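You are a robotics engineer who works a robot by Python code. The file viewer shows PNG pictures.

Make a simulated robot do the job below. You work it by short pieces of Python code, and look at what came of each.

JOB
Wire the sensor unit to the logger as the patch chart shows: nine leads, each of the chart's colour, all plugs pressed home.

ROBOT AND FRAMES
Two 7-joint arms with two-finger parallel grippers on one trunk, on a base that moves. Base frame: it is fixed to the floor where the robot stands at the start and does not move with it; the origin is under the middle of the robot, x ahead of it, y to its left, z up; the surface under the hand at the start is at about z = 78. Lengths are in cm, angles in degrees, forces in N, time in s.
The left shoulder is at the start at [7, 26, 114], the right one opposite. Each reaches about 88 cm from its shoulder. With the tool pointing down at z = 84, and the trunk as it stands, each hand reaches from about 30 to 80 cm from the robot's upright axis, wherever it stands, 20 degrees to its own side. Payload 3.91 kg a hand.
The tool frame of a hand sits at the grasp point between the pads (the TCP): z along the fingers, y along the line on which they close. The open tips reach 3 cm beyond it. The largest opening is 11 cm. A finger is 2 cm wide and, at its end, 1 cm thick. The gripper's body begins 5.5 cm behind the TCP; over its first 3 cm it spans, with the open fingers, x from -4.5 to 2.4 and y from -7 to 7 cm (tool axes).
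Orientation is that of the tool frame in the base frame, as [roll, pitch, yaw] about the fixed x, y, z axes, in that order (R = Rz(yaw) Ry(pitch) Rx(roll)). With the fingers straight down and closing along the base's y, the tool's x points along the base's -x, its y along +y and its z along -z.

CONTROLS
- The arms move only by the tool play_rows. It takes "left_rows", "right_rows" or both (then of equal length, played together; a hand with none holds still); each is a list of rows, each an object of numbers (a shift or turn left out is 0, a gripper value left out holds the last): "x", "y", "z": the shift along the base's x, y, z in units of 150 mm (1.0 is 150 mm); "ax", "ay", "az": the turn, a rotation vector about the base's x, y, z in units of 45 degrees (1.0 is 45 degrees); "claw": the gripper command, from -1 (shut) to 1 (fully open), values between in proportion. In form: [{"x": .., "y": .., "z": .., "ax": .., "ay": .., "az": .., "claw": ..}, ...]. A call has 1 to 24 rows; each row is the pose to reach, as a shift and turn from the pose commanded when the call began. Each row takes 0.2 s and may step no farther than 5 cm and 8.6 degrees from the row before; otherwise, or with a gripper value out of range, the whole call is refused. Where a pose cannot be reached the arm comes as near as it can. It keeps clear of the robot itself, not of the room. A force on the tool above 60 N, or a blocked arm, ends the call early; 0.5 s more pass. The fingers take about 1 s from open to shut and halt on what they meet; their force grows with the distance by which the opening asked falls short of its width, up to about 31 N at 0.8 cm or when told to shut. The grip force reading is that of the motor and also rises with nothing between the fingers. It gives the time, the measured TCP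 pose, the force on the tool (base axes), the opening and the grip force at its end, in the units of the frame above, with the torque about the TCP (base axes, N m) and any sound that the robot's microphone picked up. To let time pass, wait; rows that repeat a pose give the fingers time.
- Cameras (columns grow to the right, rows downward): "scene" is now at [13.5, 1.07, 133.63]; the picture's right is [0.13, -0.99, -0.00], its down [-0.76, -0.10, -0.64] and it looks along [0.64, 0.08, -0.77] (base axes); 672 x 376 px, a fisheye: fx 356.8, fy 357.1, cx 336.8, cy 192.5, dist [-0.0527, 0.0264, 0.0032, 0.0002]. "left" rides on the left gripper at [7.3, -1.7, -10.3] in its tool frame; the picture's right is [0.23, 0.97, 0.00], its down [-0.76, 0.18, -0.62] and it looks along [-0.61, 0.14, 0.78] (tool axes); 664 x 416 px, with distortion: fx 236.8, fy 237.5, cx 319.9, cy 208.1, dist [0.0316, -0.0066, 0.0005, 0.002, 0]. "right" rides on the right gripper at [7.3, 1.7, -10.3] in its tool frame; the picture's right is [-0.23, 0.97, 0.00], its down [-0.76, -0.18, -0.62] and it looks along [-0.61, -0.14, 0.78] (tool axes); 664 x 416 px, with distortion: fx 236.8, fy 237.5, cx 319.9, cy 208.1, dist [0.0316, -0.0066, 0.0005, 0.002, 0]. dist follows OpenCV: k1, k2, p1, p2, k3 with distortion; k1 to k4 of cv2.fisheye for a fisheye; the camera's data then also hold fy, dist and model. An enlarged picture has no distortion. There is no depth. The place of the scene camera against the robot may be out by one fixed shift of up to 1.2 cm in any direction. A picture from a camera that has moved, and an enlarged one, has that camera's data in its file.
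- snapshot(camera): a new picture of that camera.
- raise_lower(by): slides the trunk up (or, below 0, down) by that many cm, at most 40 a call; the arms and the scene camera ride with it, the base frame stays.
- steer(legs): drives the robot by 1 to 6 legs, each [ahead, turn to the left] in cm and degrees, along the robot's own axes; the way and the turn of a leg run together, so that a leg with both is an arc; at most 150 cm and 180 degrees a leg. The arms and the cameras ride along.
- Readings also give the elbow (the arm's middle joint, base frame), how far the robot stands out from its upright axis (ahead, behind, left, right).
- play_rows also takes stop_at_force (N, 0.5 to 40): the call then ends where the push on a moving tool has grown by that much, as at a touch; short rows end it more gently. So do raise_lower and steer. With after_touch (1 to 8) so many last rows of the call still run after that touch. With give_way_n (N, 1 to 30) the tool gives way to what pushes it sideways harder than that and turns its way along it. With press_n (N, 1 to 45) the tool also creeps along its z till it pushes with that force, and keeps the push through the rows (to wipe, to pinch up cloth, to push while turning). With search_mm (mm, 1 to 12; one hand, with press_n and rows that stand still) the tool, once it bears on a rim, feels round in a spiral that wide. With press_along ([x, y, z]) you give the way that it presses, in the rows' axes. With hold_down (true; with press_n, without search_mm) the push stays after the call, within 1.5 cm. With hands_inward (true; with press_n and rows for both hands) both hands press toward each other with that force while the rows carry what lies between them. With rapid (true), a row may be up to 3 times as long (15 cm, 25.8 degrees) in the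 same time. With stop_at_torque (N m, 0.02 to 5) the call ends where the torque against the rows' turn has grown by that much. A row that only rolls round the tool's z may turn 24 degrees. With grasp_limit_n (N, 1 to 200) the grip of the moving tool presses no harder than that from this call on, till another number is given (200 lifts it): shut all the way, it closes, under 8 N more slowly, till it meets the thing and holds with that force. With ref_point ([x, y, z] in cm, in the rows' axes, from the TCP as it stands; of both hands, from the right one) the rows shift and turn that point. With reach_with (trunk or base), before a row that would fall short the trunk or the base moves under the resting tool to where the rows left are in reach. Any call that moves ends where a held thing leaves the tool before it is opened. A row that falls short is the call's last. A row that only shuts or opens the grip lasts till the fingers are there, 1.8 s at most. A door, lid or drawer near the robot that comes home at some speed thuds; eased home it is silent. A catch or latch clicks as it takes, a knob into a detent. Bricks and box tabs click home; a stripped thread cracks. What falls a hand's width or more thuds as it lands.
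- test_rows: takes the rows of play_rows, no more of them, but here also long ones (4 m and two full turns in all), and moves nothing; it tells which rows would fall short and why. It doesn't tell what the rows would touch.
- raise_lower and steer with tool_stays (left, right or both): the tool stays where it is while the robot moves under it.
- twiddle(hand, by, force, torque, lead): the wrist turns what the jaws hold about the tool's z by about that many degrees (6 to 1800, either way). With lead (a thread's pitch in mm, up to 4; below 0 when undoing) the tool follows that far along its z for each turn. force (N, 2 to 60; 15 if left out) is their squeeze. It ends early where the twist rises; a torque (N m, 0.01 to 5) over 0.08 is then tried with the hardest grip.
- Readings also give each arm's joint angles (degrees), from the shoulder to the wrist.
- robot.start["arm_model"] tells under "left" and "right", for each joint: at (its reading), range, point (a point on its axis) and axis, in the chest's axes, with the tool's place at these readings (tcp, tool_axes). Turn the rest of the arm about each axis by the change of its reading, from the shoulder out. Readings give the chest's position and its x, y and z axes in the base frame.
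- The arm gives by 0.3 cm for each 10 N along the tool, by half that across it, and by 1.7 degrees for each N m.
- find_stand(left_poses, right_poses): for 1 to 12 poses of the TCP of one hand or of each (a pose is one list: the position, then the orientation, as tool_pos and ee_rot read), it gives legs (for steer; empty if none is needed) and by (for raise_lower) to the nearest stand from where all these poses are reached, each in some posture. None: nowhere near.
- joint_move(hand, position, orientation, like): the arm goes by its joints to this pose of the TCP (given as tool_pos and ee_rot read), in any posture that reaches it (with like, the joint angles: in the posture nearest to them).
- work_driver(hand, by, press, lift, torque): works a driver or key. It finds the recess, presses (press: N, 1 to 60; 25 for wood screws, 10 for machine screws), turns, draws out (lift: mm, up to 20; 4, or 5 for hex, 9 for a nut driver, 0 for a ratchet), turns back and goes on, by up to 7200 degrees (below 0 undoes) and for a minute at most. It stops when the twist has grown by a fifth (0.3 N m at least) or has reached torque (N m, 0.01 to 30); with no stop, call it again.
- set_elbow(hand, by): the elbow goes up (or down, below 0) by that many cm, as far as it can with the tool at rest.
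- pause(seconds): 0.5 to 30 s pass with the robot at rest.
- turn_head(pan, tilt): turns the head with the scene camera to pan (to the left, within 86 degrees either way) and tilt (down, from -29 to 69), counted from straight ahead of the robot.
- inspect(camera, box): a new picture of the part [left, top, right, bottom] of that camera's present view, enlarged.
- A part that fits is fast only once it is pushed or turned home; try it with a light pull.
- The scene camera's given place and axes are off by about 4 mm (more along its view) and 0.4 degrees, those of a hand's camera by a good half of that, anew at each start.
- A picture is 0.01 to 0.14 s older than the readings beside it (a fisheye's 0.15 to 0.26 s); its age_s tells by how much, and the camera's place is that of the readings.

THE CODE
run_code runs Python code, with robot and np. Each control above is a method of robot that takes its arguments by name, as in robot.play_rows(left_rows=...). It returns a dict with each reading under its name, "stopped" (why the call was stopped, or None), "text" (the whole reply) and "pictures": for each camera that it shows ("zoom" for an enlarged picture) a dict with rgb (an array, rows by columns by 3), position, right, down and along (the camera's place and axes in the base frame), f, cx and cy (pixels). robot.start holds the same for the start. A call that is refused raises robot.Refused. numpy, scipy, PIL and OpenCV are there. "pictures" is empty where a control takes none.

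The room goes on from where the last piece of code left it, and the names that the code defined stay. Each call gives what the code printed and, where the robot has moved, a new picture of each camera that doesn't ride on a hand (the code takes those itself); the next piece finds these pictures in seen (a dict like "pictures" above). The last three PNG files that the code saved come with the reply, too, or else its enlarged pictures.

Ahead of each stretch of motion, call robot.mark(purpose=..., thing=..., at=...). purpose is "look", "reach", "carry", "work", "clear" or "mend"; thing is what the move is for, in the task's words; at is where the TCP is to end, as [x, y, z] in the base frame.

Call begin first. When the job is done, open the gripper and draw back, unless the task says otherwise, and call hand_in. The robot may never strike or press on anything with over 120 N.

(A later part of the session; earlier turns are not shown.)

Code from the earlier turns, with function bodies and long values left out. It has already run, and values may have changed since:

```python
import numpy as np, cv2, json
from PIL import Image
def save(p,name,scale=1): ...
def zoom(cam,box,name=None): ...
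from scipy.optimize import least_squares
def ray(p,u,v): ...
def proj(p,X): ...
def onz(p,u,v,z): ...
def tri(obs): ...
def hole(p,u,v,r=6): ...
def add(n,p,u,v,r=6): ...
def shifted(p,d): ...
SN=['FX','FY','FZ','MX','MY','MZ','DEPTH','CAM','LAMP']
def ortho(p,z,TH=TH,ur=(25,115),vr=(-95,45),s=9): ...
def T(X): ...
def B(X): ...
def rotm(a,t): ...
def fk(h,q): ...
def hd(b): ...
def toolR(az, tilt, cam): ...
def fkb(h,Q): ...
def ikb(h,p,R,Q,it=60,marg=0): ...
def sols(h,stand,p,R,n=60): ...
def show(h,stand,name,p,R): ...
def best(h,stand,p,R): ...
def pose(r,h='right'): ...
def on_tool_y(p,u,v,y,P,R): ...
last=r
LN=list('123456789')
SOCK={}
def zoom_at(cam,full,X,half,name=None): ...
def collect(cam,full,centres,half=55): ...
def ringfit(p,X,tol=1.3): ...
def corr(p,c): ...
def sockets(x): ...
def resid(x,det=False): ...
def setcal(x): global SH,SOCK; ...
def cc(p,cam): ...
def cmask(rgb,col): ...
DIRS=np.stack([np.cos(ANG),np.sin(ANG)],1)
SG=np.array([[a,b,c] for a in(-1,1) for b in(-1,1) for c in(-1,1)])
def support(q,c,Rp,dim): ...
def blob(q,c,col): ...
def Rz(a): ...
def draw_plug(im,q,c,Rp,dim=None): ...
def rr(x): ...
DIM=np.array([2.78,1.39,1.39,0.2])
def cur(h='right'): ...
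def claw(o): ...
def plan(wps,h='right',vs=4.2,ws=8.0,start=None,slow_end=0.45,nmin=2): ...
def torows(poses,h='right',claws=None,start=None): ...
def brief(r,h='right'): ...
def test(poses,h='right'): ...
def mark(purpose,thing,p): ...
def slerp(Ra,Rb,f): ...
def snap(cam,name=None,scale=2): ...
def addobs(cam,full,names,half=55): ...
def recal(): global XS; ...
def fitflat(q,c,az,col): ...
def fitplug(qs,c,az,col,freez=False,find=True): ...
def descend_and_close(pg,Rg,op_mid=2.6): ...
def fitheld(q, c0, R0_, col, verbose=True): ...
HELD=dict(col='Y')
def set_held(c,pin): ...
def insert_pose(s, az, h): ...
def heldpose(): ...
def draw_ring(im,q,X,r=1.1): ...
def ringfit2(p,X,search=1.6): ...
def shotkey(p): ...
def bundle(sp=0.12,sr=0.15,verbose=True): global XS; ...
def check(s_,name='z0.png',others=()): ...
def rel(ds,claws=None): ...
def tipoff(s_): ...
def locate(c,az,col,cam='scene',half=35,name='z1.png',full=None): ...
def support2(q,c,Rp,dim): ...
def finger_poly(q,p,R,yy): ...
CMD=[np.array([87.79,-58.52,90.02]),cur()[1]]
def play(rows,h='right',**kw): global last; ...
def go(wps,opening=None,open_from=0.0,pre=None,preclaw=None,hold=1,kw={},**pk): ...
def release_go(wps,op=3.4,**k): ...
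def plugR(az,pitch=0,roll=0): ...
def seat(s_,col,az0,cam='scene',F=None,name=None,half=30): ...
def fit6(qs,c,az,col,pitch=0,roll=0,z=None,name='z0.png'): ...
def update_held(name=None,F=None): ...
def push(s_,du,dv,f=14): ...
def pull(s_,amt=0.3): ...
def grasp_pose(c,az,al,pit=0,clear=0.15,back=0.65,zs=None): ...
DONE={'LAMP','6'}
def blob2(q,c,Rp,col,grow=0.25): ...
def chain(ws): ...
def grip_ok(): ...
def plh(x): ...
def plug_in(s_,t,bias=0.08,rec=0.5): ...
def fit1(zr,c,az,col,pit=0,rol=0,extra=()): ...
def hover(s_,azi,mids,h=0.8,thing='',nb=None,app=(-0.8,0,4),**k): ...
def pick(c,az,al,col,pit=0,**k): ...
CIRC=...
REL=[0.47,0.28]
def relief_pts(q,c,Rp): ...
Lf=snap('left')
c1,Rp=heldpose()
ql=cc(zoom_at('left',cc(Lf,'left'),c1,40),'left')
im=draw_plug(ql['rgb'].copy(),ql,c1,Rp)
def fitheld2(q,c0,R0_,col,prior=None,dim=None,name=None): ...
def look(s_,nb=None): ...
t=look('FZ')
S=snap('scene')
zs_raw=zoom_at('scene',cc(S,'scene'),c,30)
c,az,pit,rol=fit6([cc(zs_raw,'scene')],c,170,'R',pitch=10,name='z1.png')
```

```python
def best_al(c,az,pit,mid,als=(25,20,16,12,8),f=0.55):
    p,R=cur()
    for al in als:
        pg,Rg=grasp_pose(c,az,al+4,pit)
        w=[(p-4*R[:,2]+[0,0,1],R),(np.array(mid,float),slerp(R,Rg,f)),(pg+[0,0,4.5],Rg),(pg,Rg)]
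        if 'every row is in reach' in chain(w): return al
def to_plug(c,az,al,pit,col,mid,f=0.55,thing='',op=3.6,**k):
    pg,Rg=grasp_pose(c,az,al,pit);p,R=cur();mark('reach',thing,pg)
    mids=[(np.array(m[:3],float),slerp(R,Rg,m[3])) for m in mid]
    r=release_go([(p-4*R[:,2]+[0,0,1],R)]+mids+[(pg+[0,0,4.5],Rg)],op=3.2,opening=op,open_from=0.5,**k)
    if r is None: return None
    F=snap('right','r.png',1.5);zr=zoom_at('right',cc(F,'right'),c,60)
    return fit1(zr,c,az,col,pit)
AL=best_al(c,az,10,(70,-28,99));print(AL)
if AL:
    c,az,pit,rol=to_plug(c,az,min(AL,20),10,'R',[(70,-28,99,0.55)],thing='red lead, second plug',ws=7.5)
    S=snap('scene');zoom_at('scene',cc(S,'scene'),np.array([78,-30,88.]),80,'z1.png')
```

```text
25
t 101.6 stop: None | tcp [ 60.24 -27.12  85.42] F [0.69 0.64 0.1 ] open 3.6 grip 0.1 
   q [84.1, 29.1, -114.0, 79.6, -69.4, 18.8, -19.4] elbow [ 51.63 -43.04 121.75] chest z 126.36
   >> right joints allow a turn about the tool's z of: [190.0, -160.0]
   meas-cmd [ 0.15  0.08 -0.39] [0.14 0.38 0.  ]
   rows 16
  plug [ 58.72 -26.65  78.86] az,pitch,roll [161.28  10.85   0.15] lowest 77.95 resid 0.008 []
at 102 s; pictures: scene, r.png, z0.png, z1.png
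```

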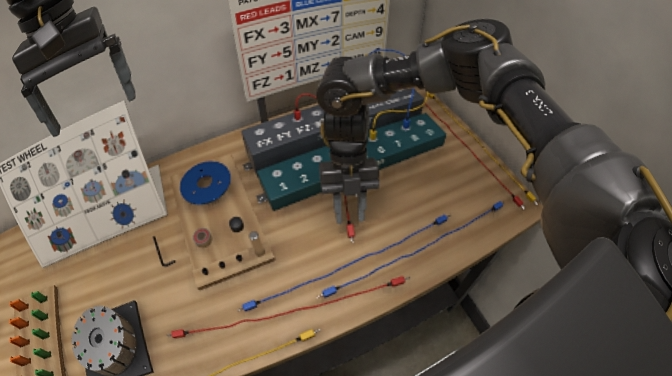

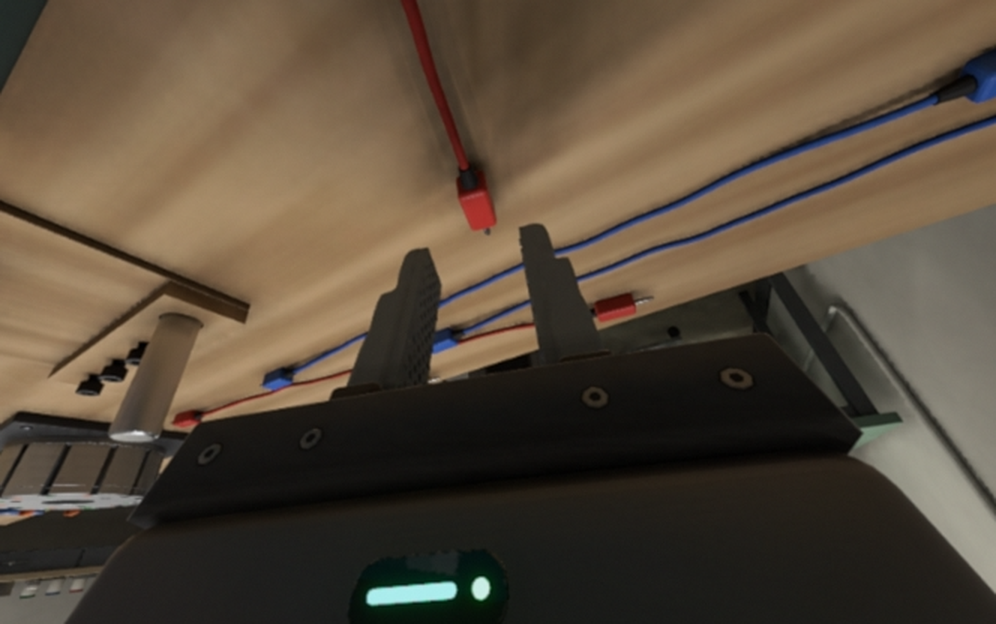

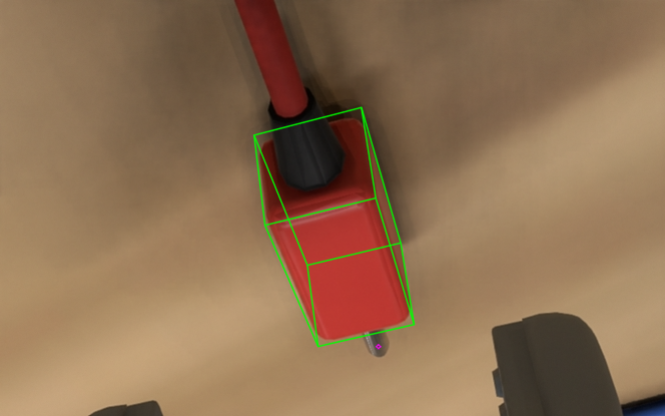

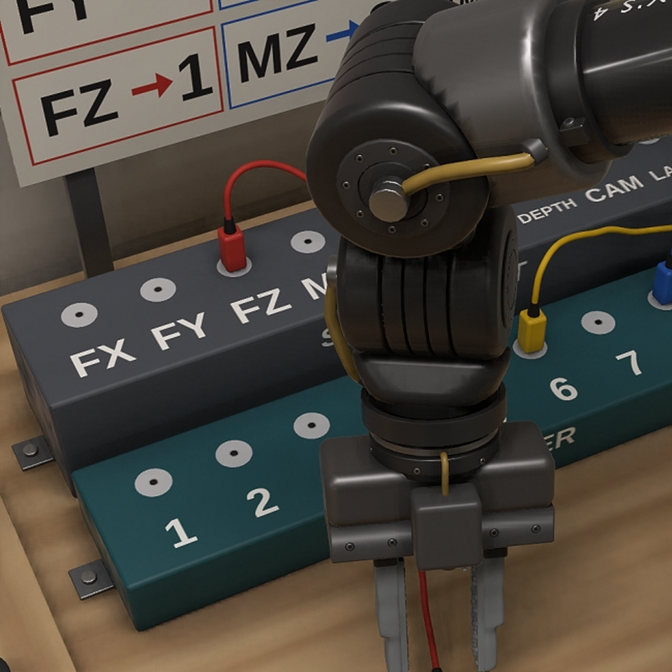

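```python
AL=20
mark('reach','red lead, second plug',grasp_pose(c,az,AL,pit)[0])
pick(c,az,AL,'R',pit)
if grip_ok():
    p,R=cur()
    t=hover('1',10,[(*(p+[0.3,0,7]),0.05),(66,-23,94,0.9)],thing='red lead to logger 1',app=(-1.5,-0.5,4.5),ws=6.5,vs=3.5,h=0.9)
    S=snap('scene');zoom_at('scene',cc(S,'scene'),np.array([78,-25,88.]),80,'z1.png')
```

```text
t 103.7 stop: None | tcp [ 60.01 -26.97  81.42] F [-1.23 -0.7   0.8 ] open 1.29 grip 30.8 
   q [79.8, 27.0, -115.3, 75.1, -66.4, 17.0, -22.2] elbow [ 52.08 -41.71 119.08] chest z 126.36
   >> right joints allow a turn about the tool's z of: [200.0, -160.0]
   meas-cmd [ 0.25  0.12 -0.16] [-0.2   0.26  0.08]
   off the aim [0.15 0.06 0.11]
  held centre [-0.38  0.    2.86] pin [-0.86  0.    0.51] phi 59.3
t 107.9 stop: None | tcp [ 76.53 -17.64  87.46] F [ 0.42  0.4  -0.1 ] open 1.28 grip 30.7 
   q [74.3, 29.6, -119.9, 92.9, 6.2, -52.6, -74.5] elbow [ 50.51 -43.61 115.72] chest z 126.34
   >> right joints allow a turn about the tool's z of: [300.0, -120.0]
   meas-cmd [ 0.12  0.34 -0.51] [-0.35  0.2  -0.36]
   rows 20
  in hand: centre [-0.1  -0.03  2.8 ] shift [ 0.16 -0.05  0.09 -2.02  0.   -0.01] resid 0.007 n 24 relief 19
  phi 61.3 finger corner behind face 0.51
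  socket 2 seen off by [0.04 0.01]
  socket 3 seen off by [ 0.06 -0.01]
  TIP - SOCKET [0.11 0.35 0.47]
at 108 s; pictures: scene, r.png, z0.png, z1.png
```

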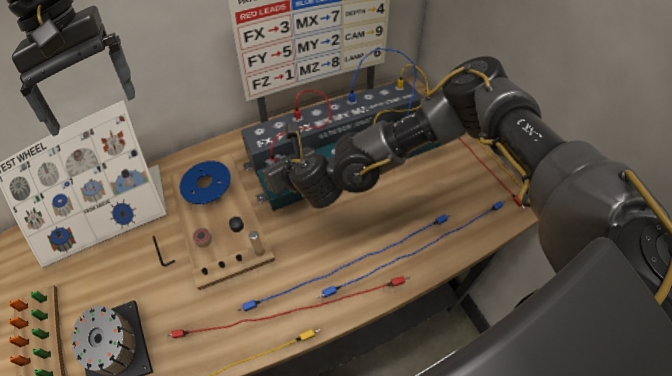

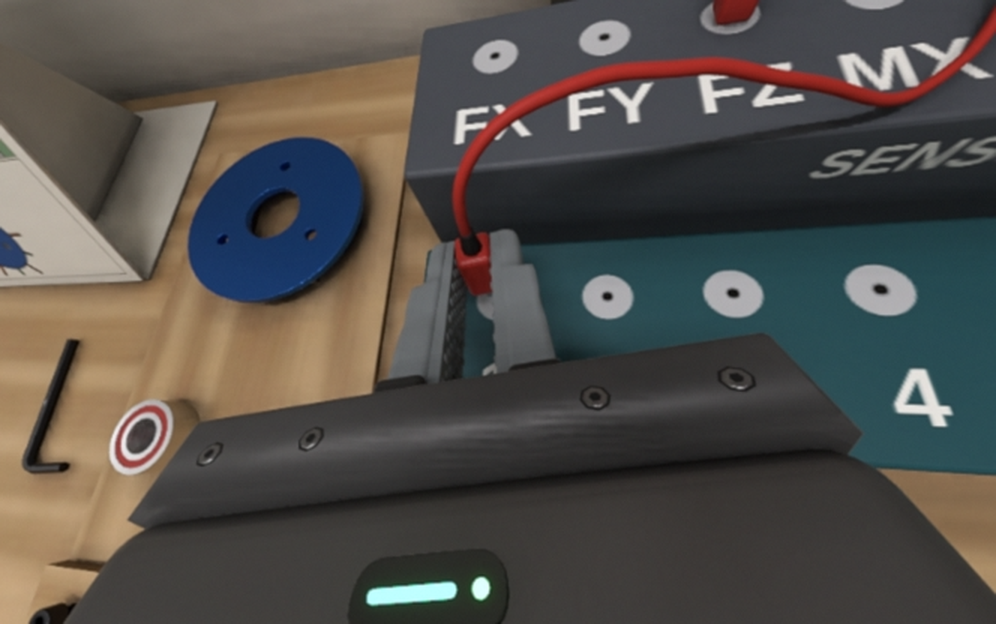

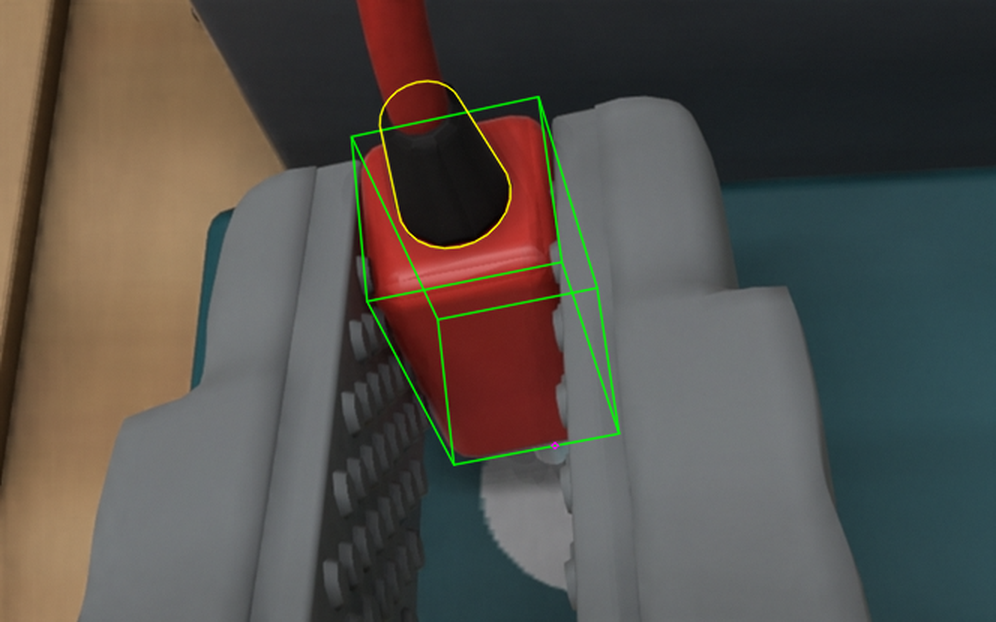

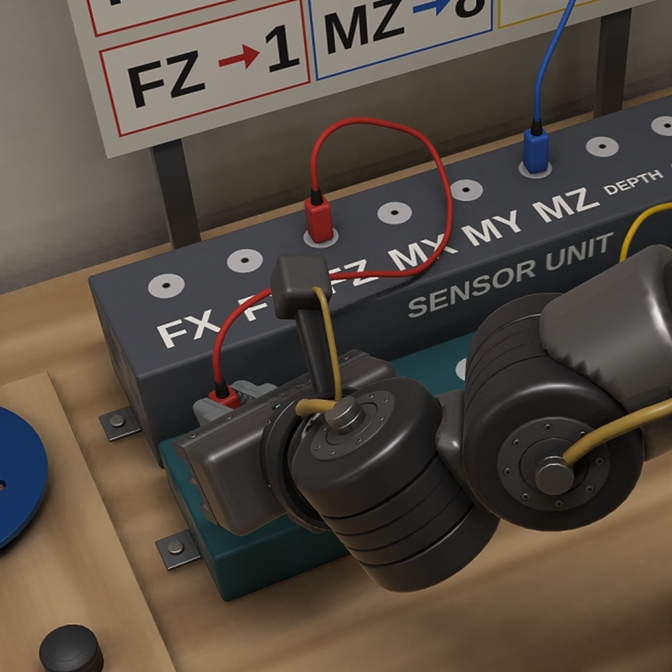

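```python
CMD[0]=CMD[0]+[0.05,0.15,-0.34]
def push(s_,du,dv,f=15):
    h=tipoff(s_)[2];zs=[0.1*h]+list(np.arange(min(0.45,h*0.6),h+1.4+0.85,0.3));C0=[CMD[0].copy(),CMD[1].copy()]
    mark('work','press plug into socket '+s_,cur()[0]+[du,dv,-h-1.4])
    r=play(rel([(du,dv,-z) for z in zs]),stop_at_force=f)
    if r['stopped']:
        CMD[0]=np.array([C0[0][0]+du,C0[0][1]+dv,cur()[0][2]-0.055*T(r['right_contact_force'])[2]-0.1]);CMD[1]=C0[1]
    print('  tip-socket',tipoff(s_));return r
def pull(s_,amt=0.3):
    z0=tipoff(s_)[2];d=0.055*T(last['right_contact_force'])[2]+amt
    mark('work','light pull on the plug in '+s_,cur()[0])
    r=play(rel([(0,0,d*0.6),(0,0,d),(0,0,d)]));print('  pull %.1f N, plug rose %.2f'%(-T(r['right_contact_force'])[2],tipoff(s_)[2]-z0))
def plug_in(s_,t,bias=0.06,rec=0.4):
    zdir=cur()[1][:,2].copy();zdir[2]=0;zdir/=np.linalg.norm(zdir)
    lag=cur()[0]-CMD[0];lag[2]=0
    if np.linalg.norm(lag)<0.24: lag*=0.3
    d=-t+bias*zdir+rec*lag;r=push(s_,d[0],d[1])
    ok='snap' in r['text'] and tipoff(s_)[2]<-1.0
    if ok: pull(s_,0.27);DONE.add(s_)
    else: print('NOT HOME')
    return ok
ok=plug_in('1',t)
S=snap('scene');c=np.array([52.2,-0.4,78.7]);zs_raw=zoom_at('scene',cc(S,'scene'),c,30)
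c,az,pit,rol=fit6([cc(zs_raw,'scene')],c,90,'B',name='z1.png')
```

```text
t 110.5 stop: None | tcp [ 76.52 -17.88  85.53] F [0.1  3.81 9.4 ] open 1.28 grip 30.6 
   q [72.1, 28.7, -122.5, 89.4, 12.4, -50.7, -76.8] elbow [ 50.07 -42.82 114.65] chest z 126.36
   >> right joints allow a turn about the tool's z of: [310.0, -120.0]
   >> heard: snap
   meas-cmd [0.1  0.27 0.58] [ 0.28 -0.71 -0.19]
  tip-socket [ 0.21  0.17 -1.42]
t 111.2 stop: None | tcp [ 76.57 -17.87  85.56] F [ 2.55  4.8  -2.7 ] open 1.28 grip 31.0 
   q [72.4, 28.9, -121.8, 90.0, 10.7, -50.8, -76.3] elbow [ 50.16 -42.82 114.16] chest z 126.2
   >> right joints allow a turn about the tool's z of: [310.0, -120.0]
   meas-cmd [ 0.15  0.28 -0.17] [-0.02 -0.15  0.06]
  pull 2.7 N, plug rose 0.01
  plug [52.6  -0.4  77.99] az,pitch,roll [ 91.44  -2.45 -23.26] lowest 77.09 resid 0.021 []
at 111 s; pictures: scene, z1.png
```

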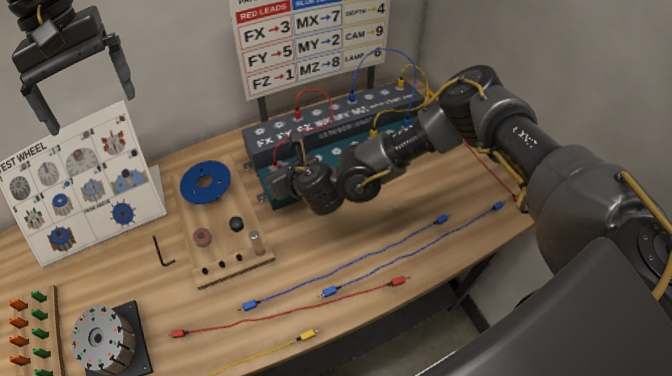

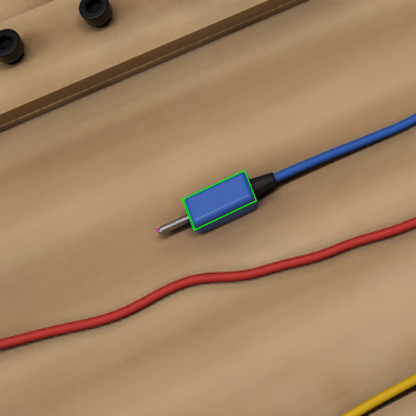

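```python
def boxpts(lo,hi,n=(3,7,3)):
    return np.array(np.meshgrid(*[np.linspace(a,b,k) for a,b,k in zip(lo,hi,n)])).reshape(3,-1).T
th=np.linspace(0,2*np.pi,12,endpoint=False)
HP=np.r_[boxpts([-2.5,-7,-10.5],[2.5,7,-5.5],(4,9,4)),boxpts([-4.6,-2,-10.5],[-2.5,2,-6]),boxpts([6.3,0,-13.3],[10,3.6,-9.7],(3,3,3)),
         np.array([[5*np.cos(t_),5*np.sin(t_),z_] for t_ in th for z_ in (-12,-15,-18,-21,-23)])]
FP=boxpts([-1,-2.6,-5.5],[1,2.6,3],(2,3,5))
OBST={'logger':([71.7,-63.6,70],[82,-13.2,82.7]),'sensor':([82.3,-63.6,70],[93.6,-13.2,86.7]),'chart':([98,-60,70],[101,-17,122]),'wall':([0,-99,0],[120,-78.3,200]),
      'pin':([60.8,-8,70],[63.3,-5.5,87.5]),'tray':([60,-9.3,70],[96,9,82.5]),'wheel':([46,28,70],[63,41,90]),'bench':([39,-76,70],[104,90,78])}
def clearance(poses,fingers=True):
    out={}
    for n,(lo,hi) in OBST.items():
        pts=HP if (n in('bench','logger','sensor') or not fingers) else np.r_[HP,FP]
        d=[]
        for p_,R_ in poses:
            X=p_+pts@R_.T;d.append(np.linalg.norm(np.maximum(0,np.maximum(np.array(lo)-X,X-np.array(hi))),axis=1).min())
        if min(d)<6: out[n]=(round(float(min(d)),1),int(np.argmin(d)))
    return out
c=np.array([52.2,-0.4,78.7]);AL=40;az=84;pg,Rg=grasp_pose(c,az,AL);p,R=cur()
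mid=[(60,-19,96,0.45),(51,-7,93,0.92)]
w=[(p-4*R[:,2]+[0,0,1],R)]+[(np.array(m[:3],float),slerp(R,Rg,m[3])) for m in mid]+[(pg+[0,0,4.5],Rg),(pg,Rg)]
ps=plan(w);cl=clearance(ps);print(len(ps),cl)
if cl.get('pin',(9,))[0]>1.8:
    c,az_,pit,rol=to_plug(c,az,AL,0,'B',mid,thing='blue lead, first plug',op=2.8)
    S=snap('scene');zoom_at('scene',cc(S,'scene'),np.array([84,-28,90.]),70,'z1.png')
```

```text
22 {'logger': (5.2, 0), 'pin': (2.1, 21), 'tray': (2.0, 21), 'bench': (4.1, 21)}
t 116.7 stop: None | tcp [51.89 -2.49 85.55] F [ 0.63  0.04 -0.2 ] open 2.76 grip 0.1 
   q [60.5, 29.4, -92.8, 111.1, -39.3, -20.6, 67.3] elbow [ 48.06 -42.81 109.21] chest z 126.18
   >> right joints allow a turn about the tool's z of: [110.0, -250.0]
   meas-cmd [-0.1  -0.15 -0.04] [0.11 0.07 0.21]
   rows 24
  plug [51.97 -0.18 78.64] az,pitch,roll [89.3   1.85 -0.45] lowest 77.90 resid 0.016 []
at 117 s; pictures: scene, r.png, z0.png, z1.png
```

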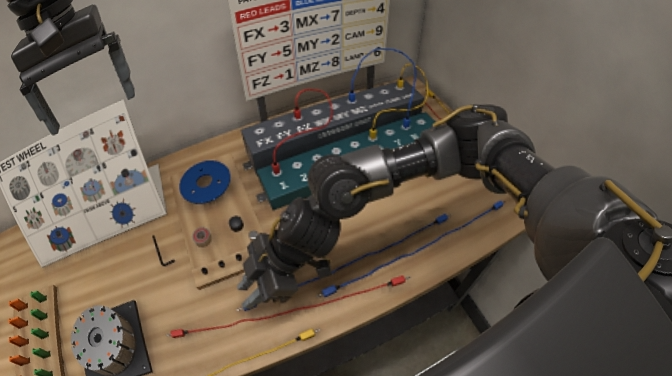

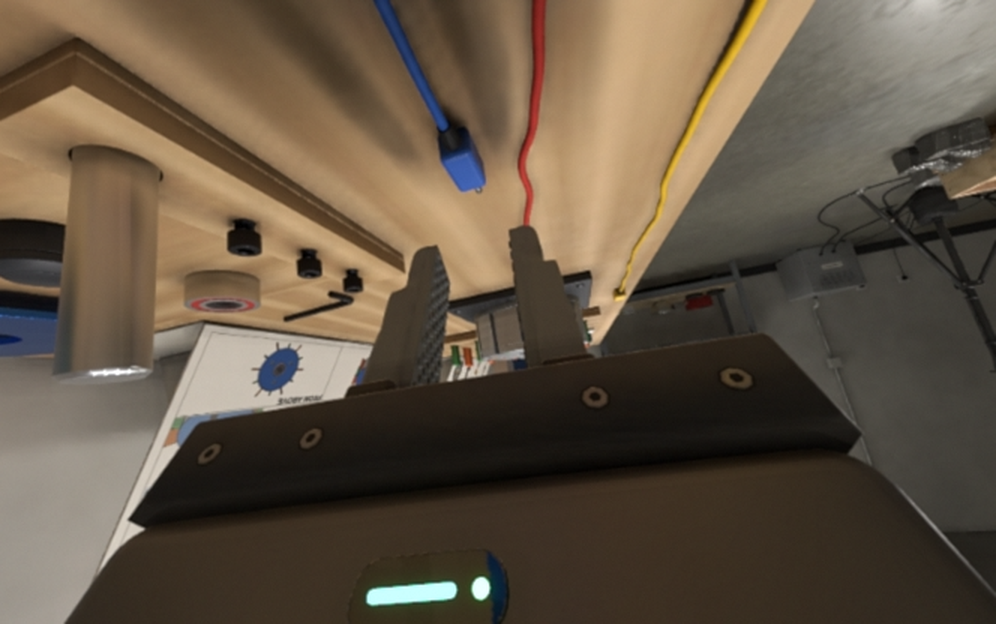

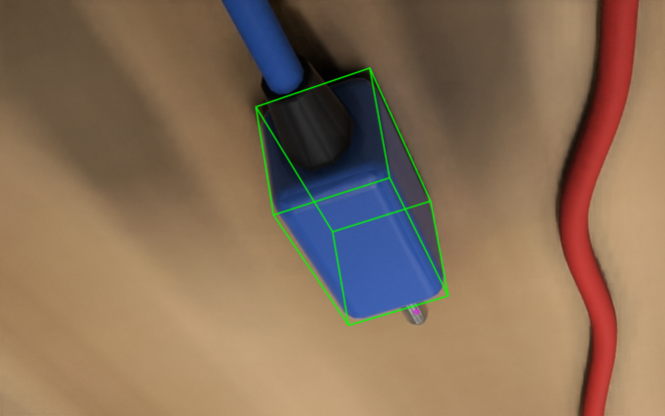

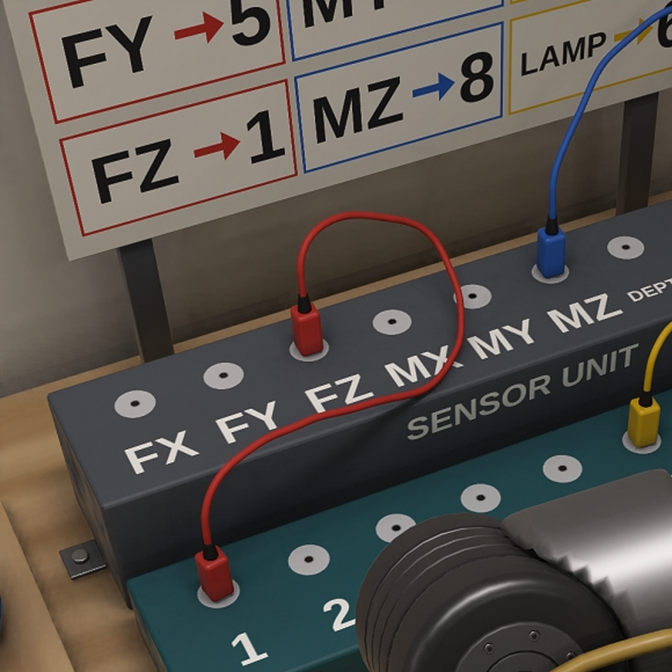

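```python
def carve(views,col,ur=(74,98),vr=(-70,-10),zr=(83,108),st=0.3):
    U,V,Zz=np.meshgrid(np.arange(*ur,st),np.arange(*vr,st),np.arange(*zr,st),indexing='ij');X=np.stack([U,V,Zz],-1).reshape(-1,3)
    for q in views:
        m=cv2.dilate(cmask(q['rgb'],col),np.ones((3,3),np.uint8));uv=np.int32(np.round(proj(q,B(X))));H,W=m.shape
        ok=(uv[:,0]>=0)&(uv[:,0]<W)&(uv[:,1]>=0)&(uv[:,1]<H);ok[ok]=m[uv[ok,1],uv[ok,0]]>0;X=X[ok]
    return X
def plot3(Xs,name,ur=(70,100),vr=(-72,-8),zr=(80,110),s=14):
    W=int((vr[1]-vr[0])*s);top=np.full((int((ur[1]-ur[0])*s),W,3),255,np.uint8);fr=np.full((int((zr[1]-zr[0])*s),W,3),255,np.uint8)
    for n,Sx in SOCK.items():
        cv2.circle(top,(int((vr[1]-Sx[1])*s),int((ur[1]-Sx[0])*s)),int(1.1*s),(120,120,120),1);cv2.putText(top,n,(int((vr[1]-Sx[1])*s)-14,int((ur[1]-Sx[0])*s)+32),0,0.45,(0,0,0),1)
        cv2.circle(fr,(int((vr[1]-Sx[1])*s),int((zr[1]-Sx[2])*s)),4,(120,120,120),1)
    for z_ in range(zr[0],zr[1],5): cv2.putText(fr,str(z_),(0,int((zr[1]-z_)*s)),0,0.45,(0,0,0),1)
    for u_ in range(ur[0],ur[1],5): cv2.putText(top,str(u_),(0,int((ur[1]-u_)*s)),0,0.45,(0,0,0),1)
    for col,X in Xs.items():
        cc_={'R':(220,0,0),'B':(0,0,220),'Y':(210,170,0)}[col]
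        for x_ in X:
            cv2.circle(top,(int((vr[1]-x_[1])*s),int((ur[1]-x_[0])*s)),1,cc_,-1);cv2.circle(fr,(int((vr[1]-x_[1])*s),int((zr[1]-x_[2])*s)),1,cc_,-1)
    Image.fromarray(np.r_[top,fr]).save(name)
Lf=snap('left');ql=cc(zoom('left',[0,40,230,190],'z1.png'),'left');qs=cc(zoom_at('scene',cc(S,'scene'),np.array([84,-28,90.]),70),'scene')
plot3({'R':carve([qs,ql],'R')},'o0.png')
```

```text
at 117 s; pictures: z1.png, o0.png
```

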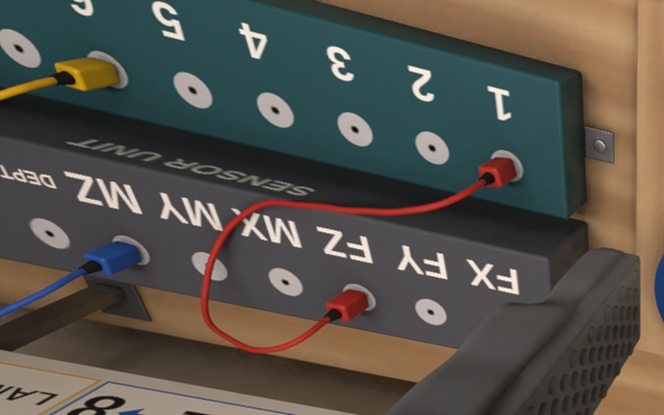

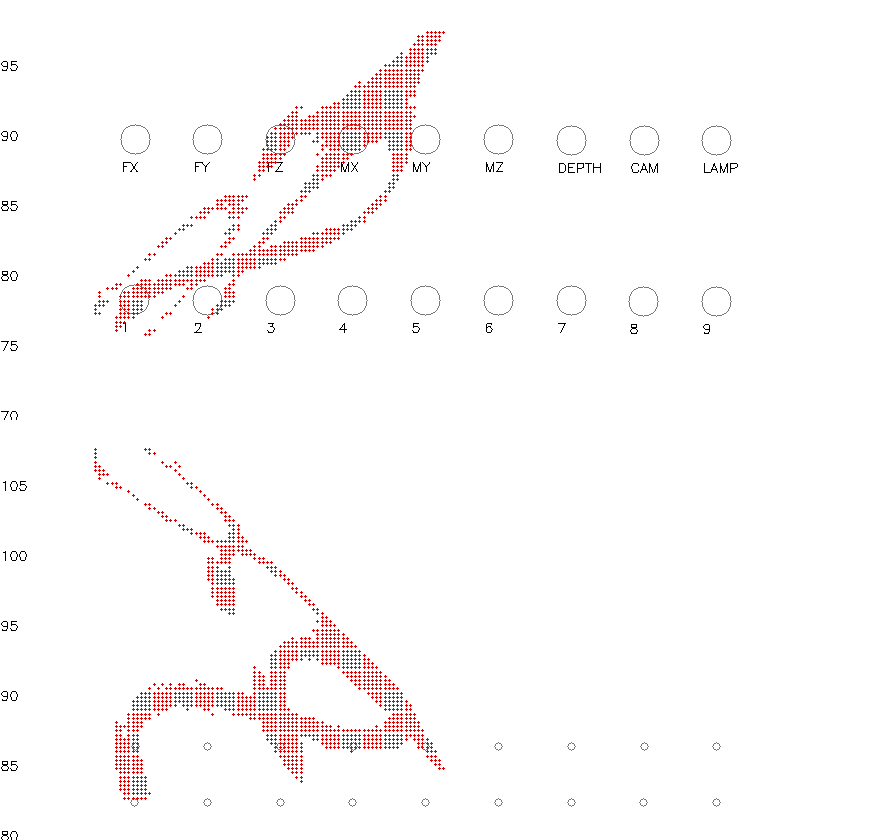

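```python
def hover(s_,azi,mids,h=0.8,thing='',nb=None,app=(-0.8,0,4),**k):
    p,R=cur();pi_,Ri=insert_pose(s_,azi,h)
    w=[(np.array(m[:3],float),slerp(R,Ri,m[3])) for m in mids]+[(pi_+app,Ri),(pi_,Ri)]
    cl=clearance(plan(w,**{a:b for a,b in k.items() if a in('vs','ws')}));print('clearance',cl)
    if min([v[0] for v in cl.values()]+[9])<0.8: print('NOT MOVED');return None
    mark('carry',thing,insert_pose(s_,azi,-1.4)[0])
    r=go(w,**k)
    if r is None: return None
    return look(s_,nb)
mark('reach','blue lead, first plug',grasp_pose(c,85,AL)[0])
pick(c,85,AL,'B',0)
if grip_ok():
    p,R=cur()
    t=hover('MX',0,[(*(p+[-0.5,-1.5,9]),0.03),(55,-16,99,0.45),(72,-30,100,0.92)],thing='blue lead to MX',app=(-3.5,0,4.5),vs=4.4,ws=8,h=0.9)
    S=snap('scene');zoom_at('scene',cc(S,'scene'),np.array([68,-38,82.]),100,'z1.png')
```

```text
t 118.7 stop: None | tcp [51.8 -2.  81.2] F [-0.71 -0.32 -0.2 ] open 1.27 grip 30.9 
   q [56.5, 27.7, -95.1, 104.3, -34.1, -19.0, 59.8] elbow [ 47.11 -41.83 106.69] chest z 126.39
   >> right joints allow a turn about the tool's z of: [120.0, -250.0]
   meas-cmd [-0.07  0.02  0.08] [0.17 0.04 0.1 ]
   off the aim [0.   0.12 0.11]
  held centre [0.26 0.   3.13] pin [-0.76  0.    0.64] phi 49.9
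clearance {'pin': (2.6, 0), 'tray': (4.1, 0)}
t 123.7 stop: None | tcp [ 87.49 -33.28  92.  ] F [-0.93  0.77 -0.7 ] open 1.27 grip 30.9 
   q [81.7, 34.4, -111.6, 69.7, -21.0, -26.3, -61.8] elbow [ 50.05 -45.89 120.64] chest z 126.39
   >> right joints allow a turn about the tool's z of: [360.0, -130.0]
   meas-cmd [-0.02 -0.07  0.01] [-0.32  0.4  -0.03]
   rows 23
  in hand: centre [0.32 0.08 2.96] shift [-0.06  0.06 -0.02 -0.01  0.01 -0.  ] resid 0.007 n 23 relief 19
  phi 49.9 finger corner behind face 0.37
  socket MY seen off by [ 0.  -0.1]
  socket FY seen off by [ 0.01 -0.09]
  TIP - SOCKET [-0.11 -0.07  0.86]
at 124 s; pictures: scene, r.png, z0.png, z1.png
```

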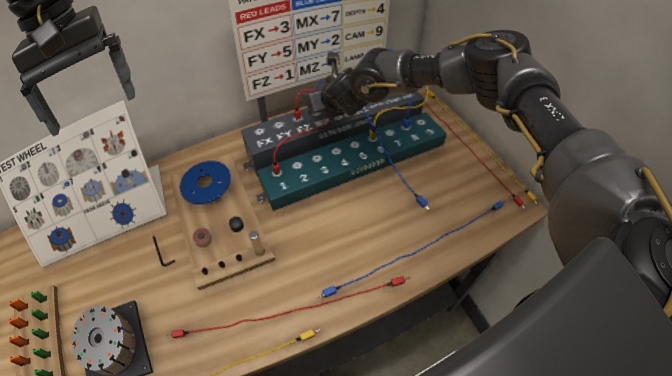

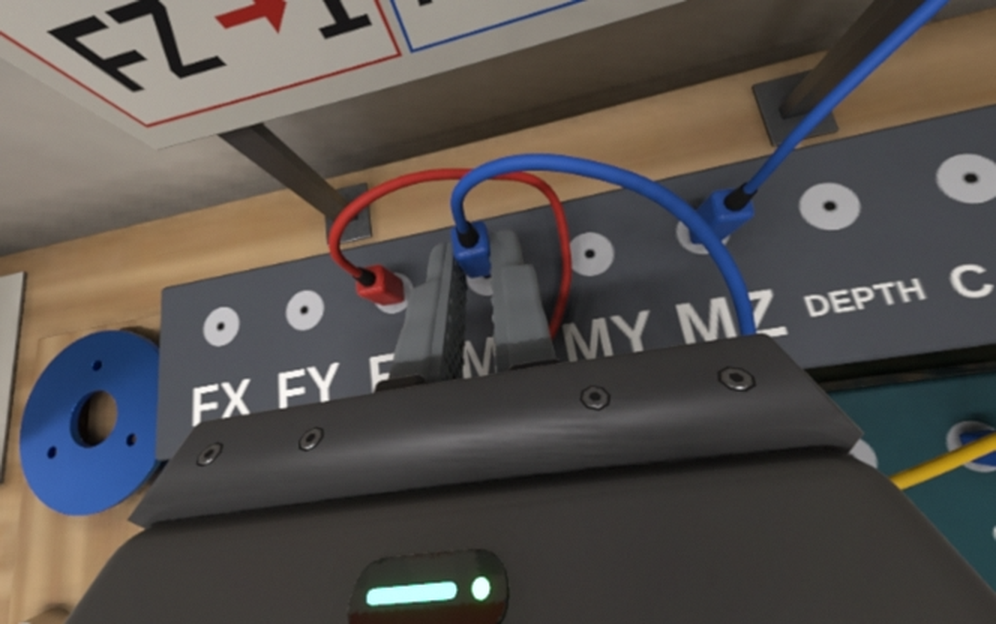

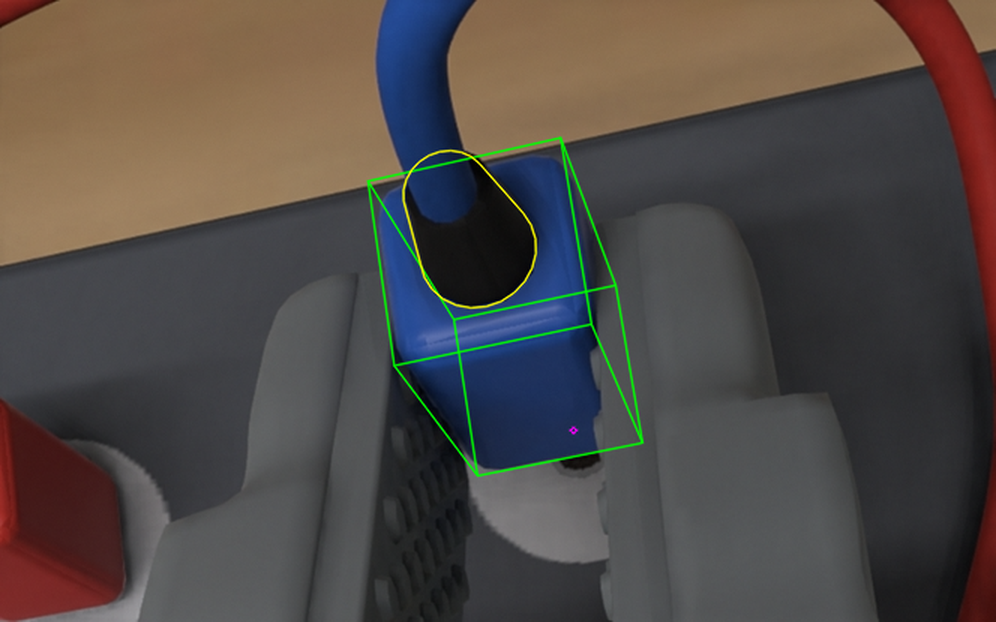

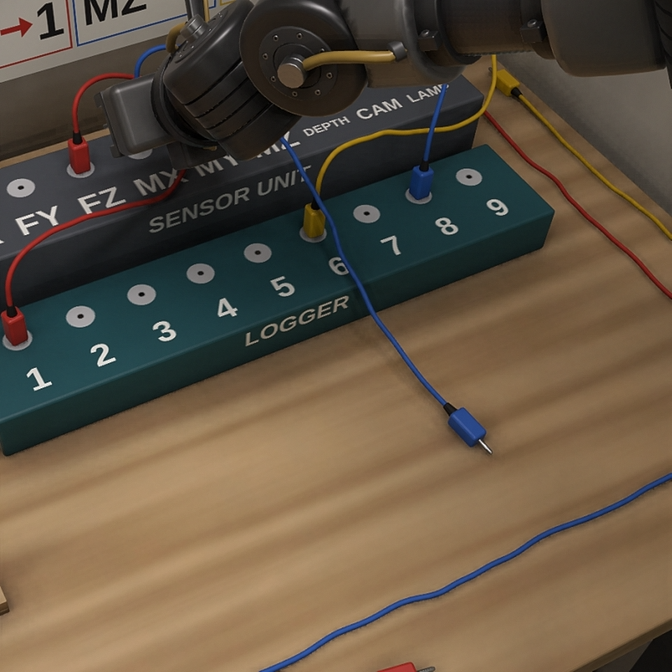

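```python
ok=plug_in('MX',t)
def trailing(uv,az,col):
    S=snap('scene');c=T(onz(cc(S,'scene'),*uv,78.8));zs=zoom_at('scene',cc(S,'scene'),c,30)
    r=fit6([cc(zs,'scene')],c,az,col,pitch=10,name='z1.png');zoom_at('scene',cc(S,'scene'),np.array([78,c[1]+4,86.]),55,'z2.png');return r
c,az,pit,rol=trailing((422,202),-170,'B')
AL=best_al(c,az,10,(70,-40,100));print(AL)
```

```text
t 126.2 stop: None | tcp [ 87.74 -33.2   89.54] F [-2.63 -1.67  7.7 ] open 1.22 grip 31.4 
   q [78.7, 32.6, -112.1, 65.7, -17.6, -25.5, -63.1] elbow [ 50.35 -45.02 118.43] chest z 126.34
   >> right joints allow a turn about the tool's z of: [360.0, -130.0]
   >> heard: snap
   meas-cmd [ 0.06 -0.04  0.4 ] [-0.39 -0.1  -0.41]
  tip-socket [ 0.18 -0.1  -1.58]
t 127.0 stop: None | tcp [ 87.78 -33.2   89.56] F [ 0.74 -1.86 -5.2 ] open 1.22 grip 30.3 
   q [79.1, 32.7, -111.9, 66.0, -18.7, -25.2, -62.8] elbow [ 50.8  -44.86 118.97] chest z 126.24
   >> right joints allow a turn about the tool's z of: [360.0, -130.0]
   meas-cmd [ 0.1  -0.05 -0.27] [-0.39  0.5  -0.11]
  pull 5.2 N, plug rose -0.01
  plug [ 58.78 -46.02  77.94] az,pitch,roll [-174.37   -0.73    3.36] lowest 77.20 resid 0.023 []
25
at 127 s; pictures: scene, z1.png, z2.png
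```

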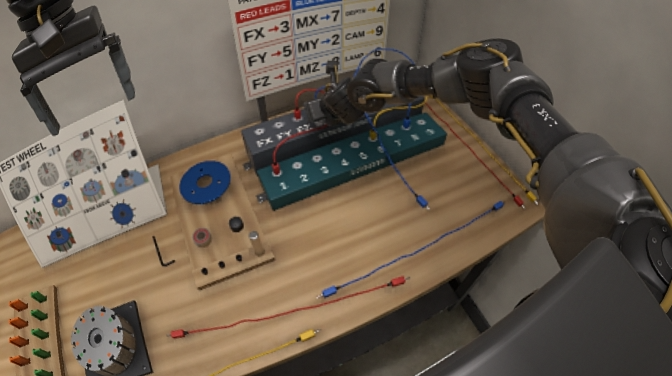

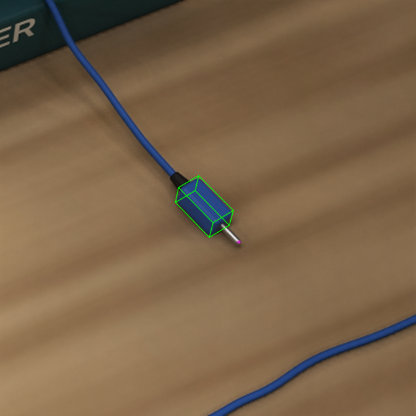

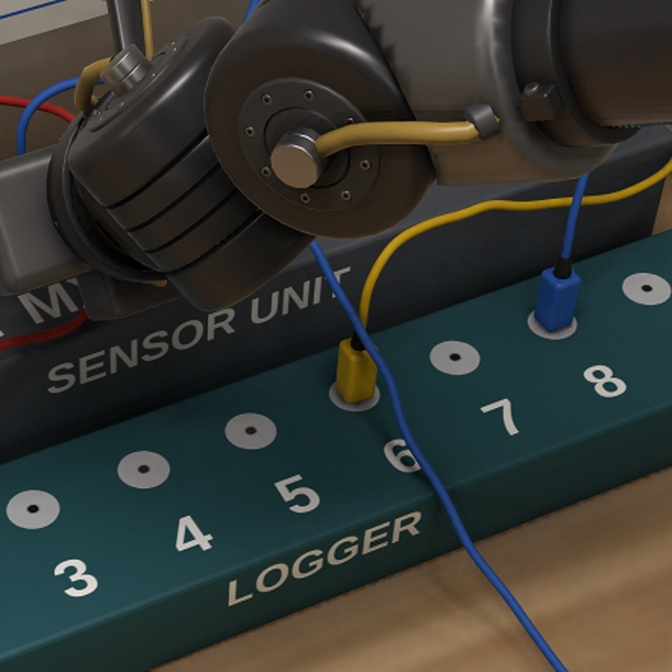

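```python
def toz(c,z=78.85):
    o=T(cc(snap('scene'),'scene')['position']);return o+(c-o)*(z-o[2])/(c[2]-o[2])
c=toz(c);print(c);AL=18
c,az,pit,rol=to_plug(c,az,AL,10,'B',[(70,-38,100,0.55)],thing='blue lead, second plug',ws=7.5)
S=snap('scene');zoom_at('scene',cc(S,'scene'),np.array([84,-40,90.]),80,'z1.png');
```

```text
[ 58.31 -45.48  78.85]
t 130.9 stop: None | tcp [ 59.7  -45.35  85.95] F [ 0.32  1.16 -0.1 ] open 3.56 grip 0.0 
   q [88.3, 40.5, -124.2, 73.1, -72.3, 17.0, -63.2] elbow [ 48.28 -49.59 124.24] chest z 126.53
   >> right joints allow a turn about the tool's z of: [240.0, -110.0]
   meas-cmd [0.27 0.02 0.14] [-0.51  0.35  0.08]
   rows 16
  plug [ 58.12 -45.6   78.62] az,pitch,roll [-172.67    6.47   -0.24] lowest 77.79 resid 0.007 []
at 131 s; pictures: scene, r.png, z0.png, z1.png
```

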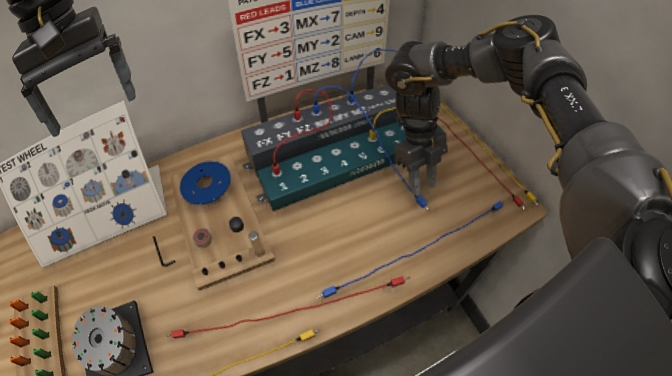

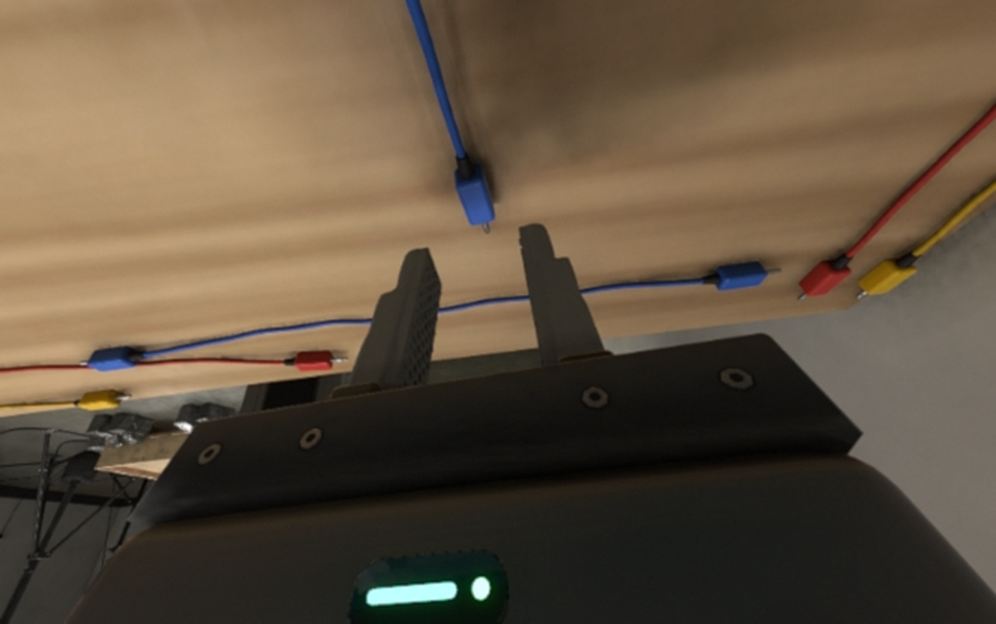

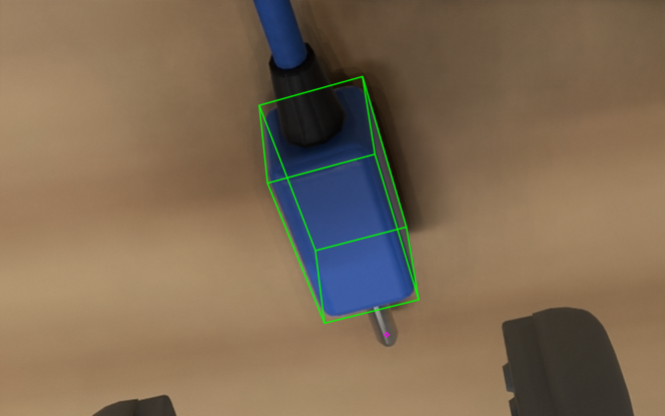

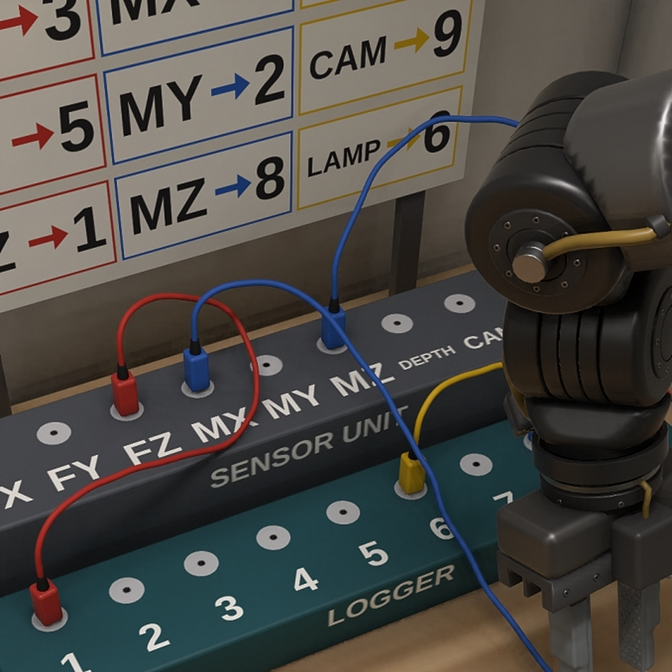

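```python
AL=22
mark('reach','blue lead, second plug',grasp_pose(c,az,AL,pit)[0])
pick(c,az,AL,'B',pit)
if grip_ok():
    p,R=cur()
    t=hover('7',0,[(*(p+[0.3,0,7]),0.05),(66,-48,94.5,0.9)],thing='blue lead to logger 7',app=(-2.5,0,4),ws=6.5,vs=3.5,h=0.9,nb=['5','9'])
    S=snap('scene');zoom_at('scene',cc(S,'scene'),np.array([84,-42,90.]),80,'z1.png')
```

```text
t 132.8 stop: None | tcp [ 59.24 -45.58  81.1 ] F [-0.6  -0.67 -1.  ] open 1.27 grip 31.3 
   q [81.8, 34.9, -126.9, 61.9, -70.4, 21.2, -69.3] elbow [ 49.64 -46.42 119.88] chest z 126.52
   >> right joints allow a turn about the tool's z of: [250.0, -110.0]
   meas-cmd [ 0.06 -0.13 -0.11] [-0.08  0.28  0.07]
   off the aim [-0.13 -0.14 -0.21]
  held centre [-0.1   0.    2.72] pin [-0.88  0.    0.48] phi 61.5
clearance {'logger': (4.7, 17)}
t 137.0 stop: None | tcp [ 76.23 -48.97  87.48] F [-0.37 -0.21  0.3 ] open 1.27 grip 30.4 
   q [71.4, 58.1, -119.5, 83.3, 16.4, -25.5, -81.3] elbow [ 38.72 -57.8  117.24] chest z 126.02
   >> right joints allow a turn about the tool's z of: [360.0, -100.0]
   meas-cmd [-0.   -0.2  -0.09] [-0.14  0.33 -0.11]
   rows 19
  in hand: centre [0.16 0.16 2.68] shift [ 0.14  0.14  0.11 -1.53  0.01 -0.01] resid 0.006 n 26 relief 19
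  phi 63.1 finger corner behind face 0.22
  socket 5 seen off by [ 0.05 -0.13]
  socket 9 seen off by [ 0.04 -0.19]
  TIP - SOCKET [ 0.01 -0.2   0.87]
at 137 s; pictures: scene, r.png, z0.png, z1.png
```

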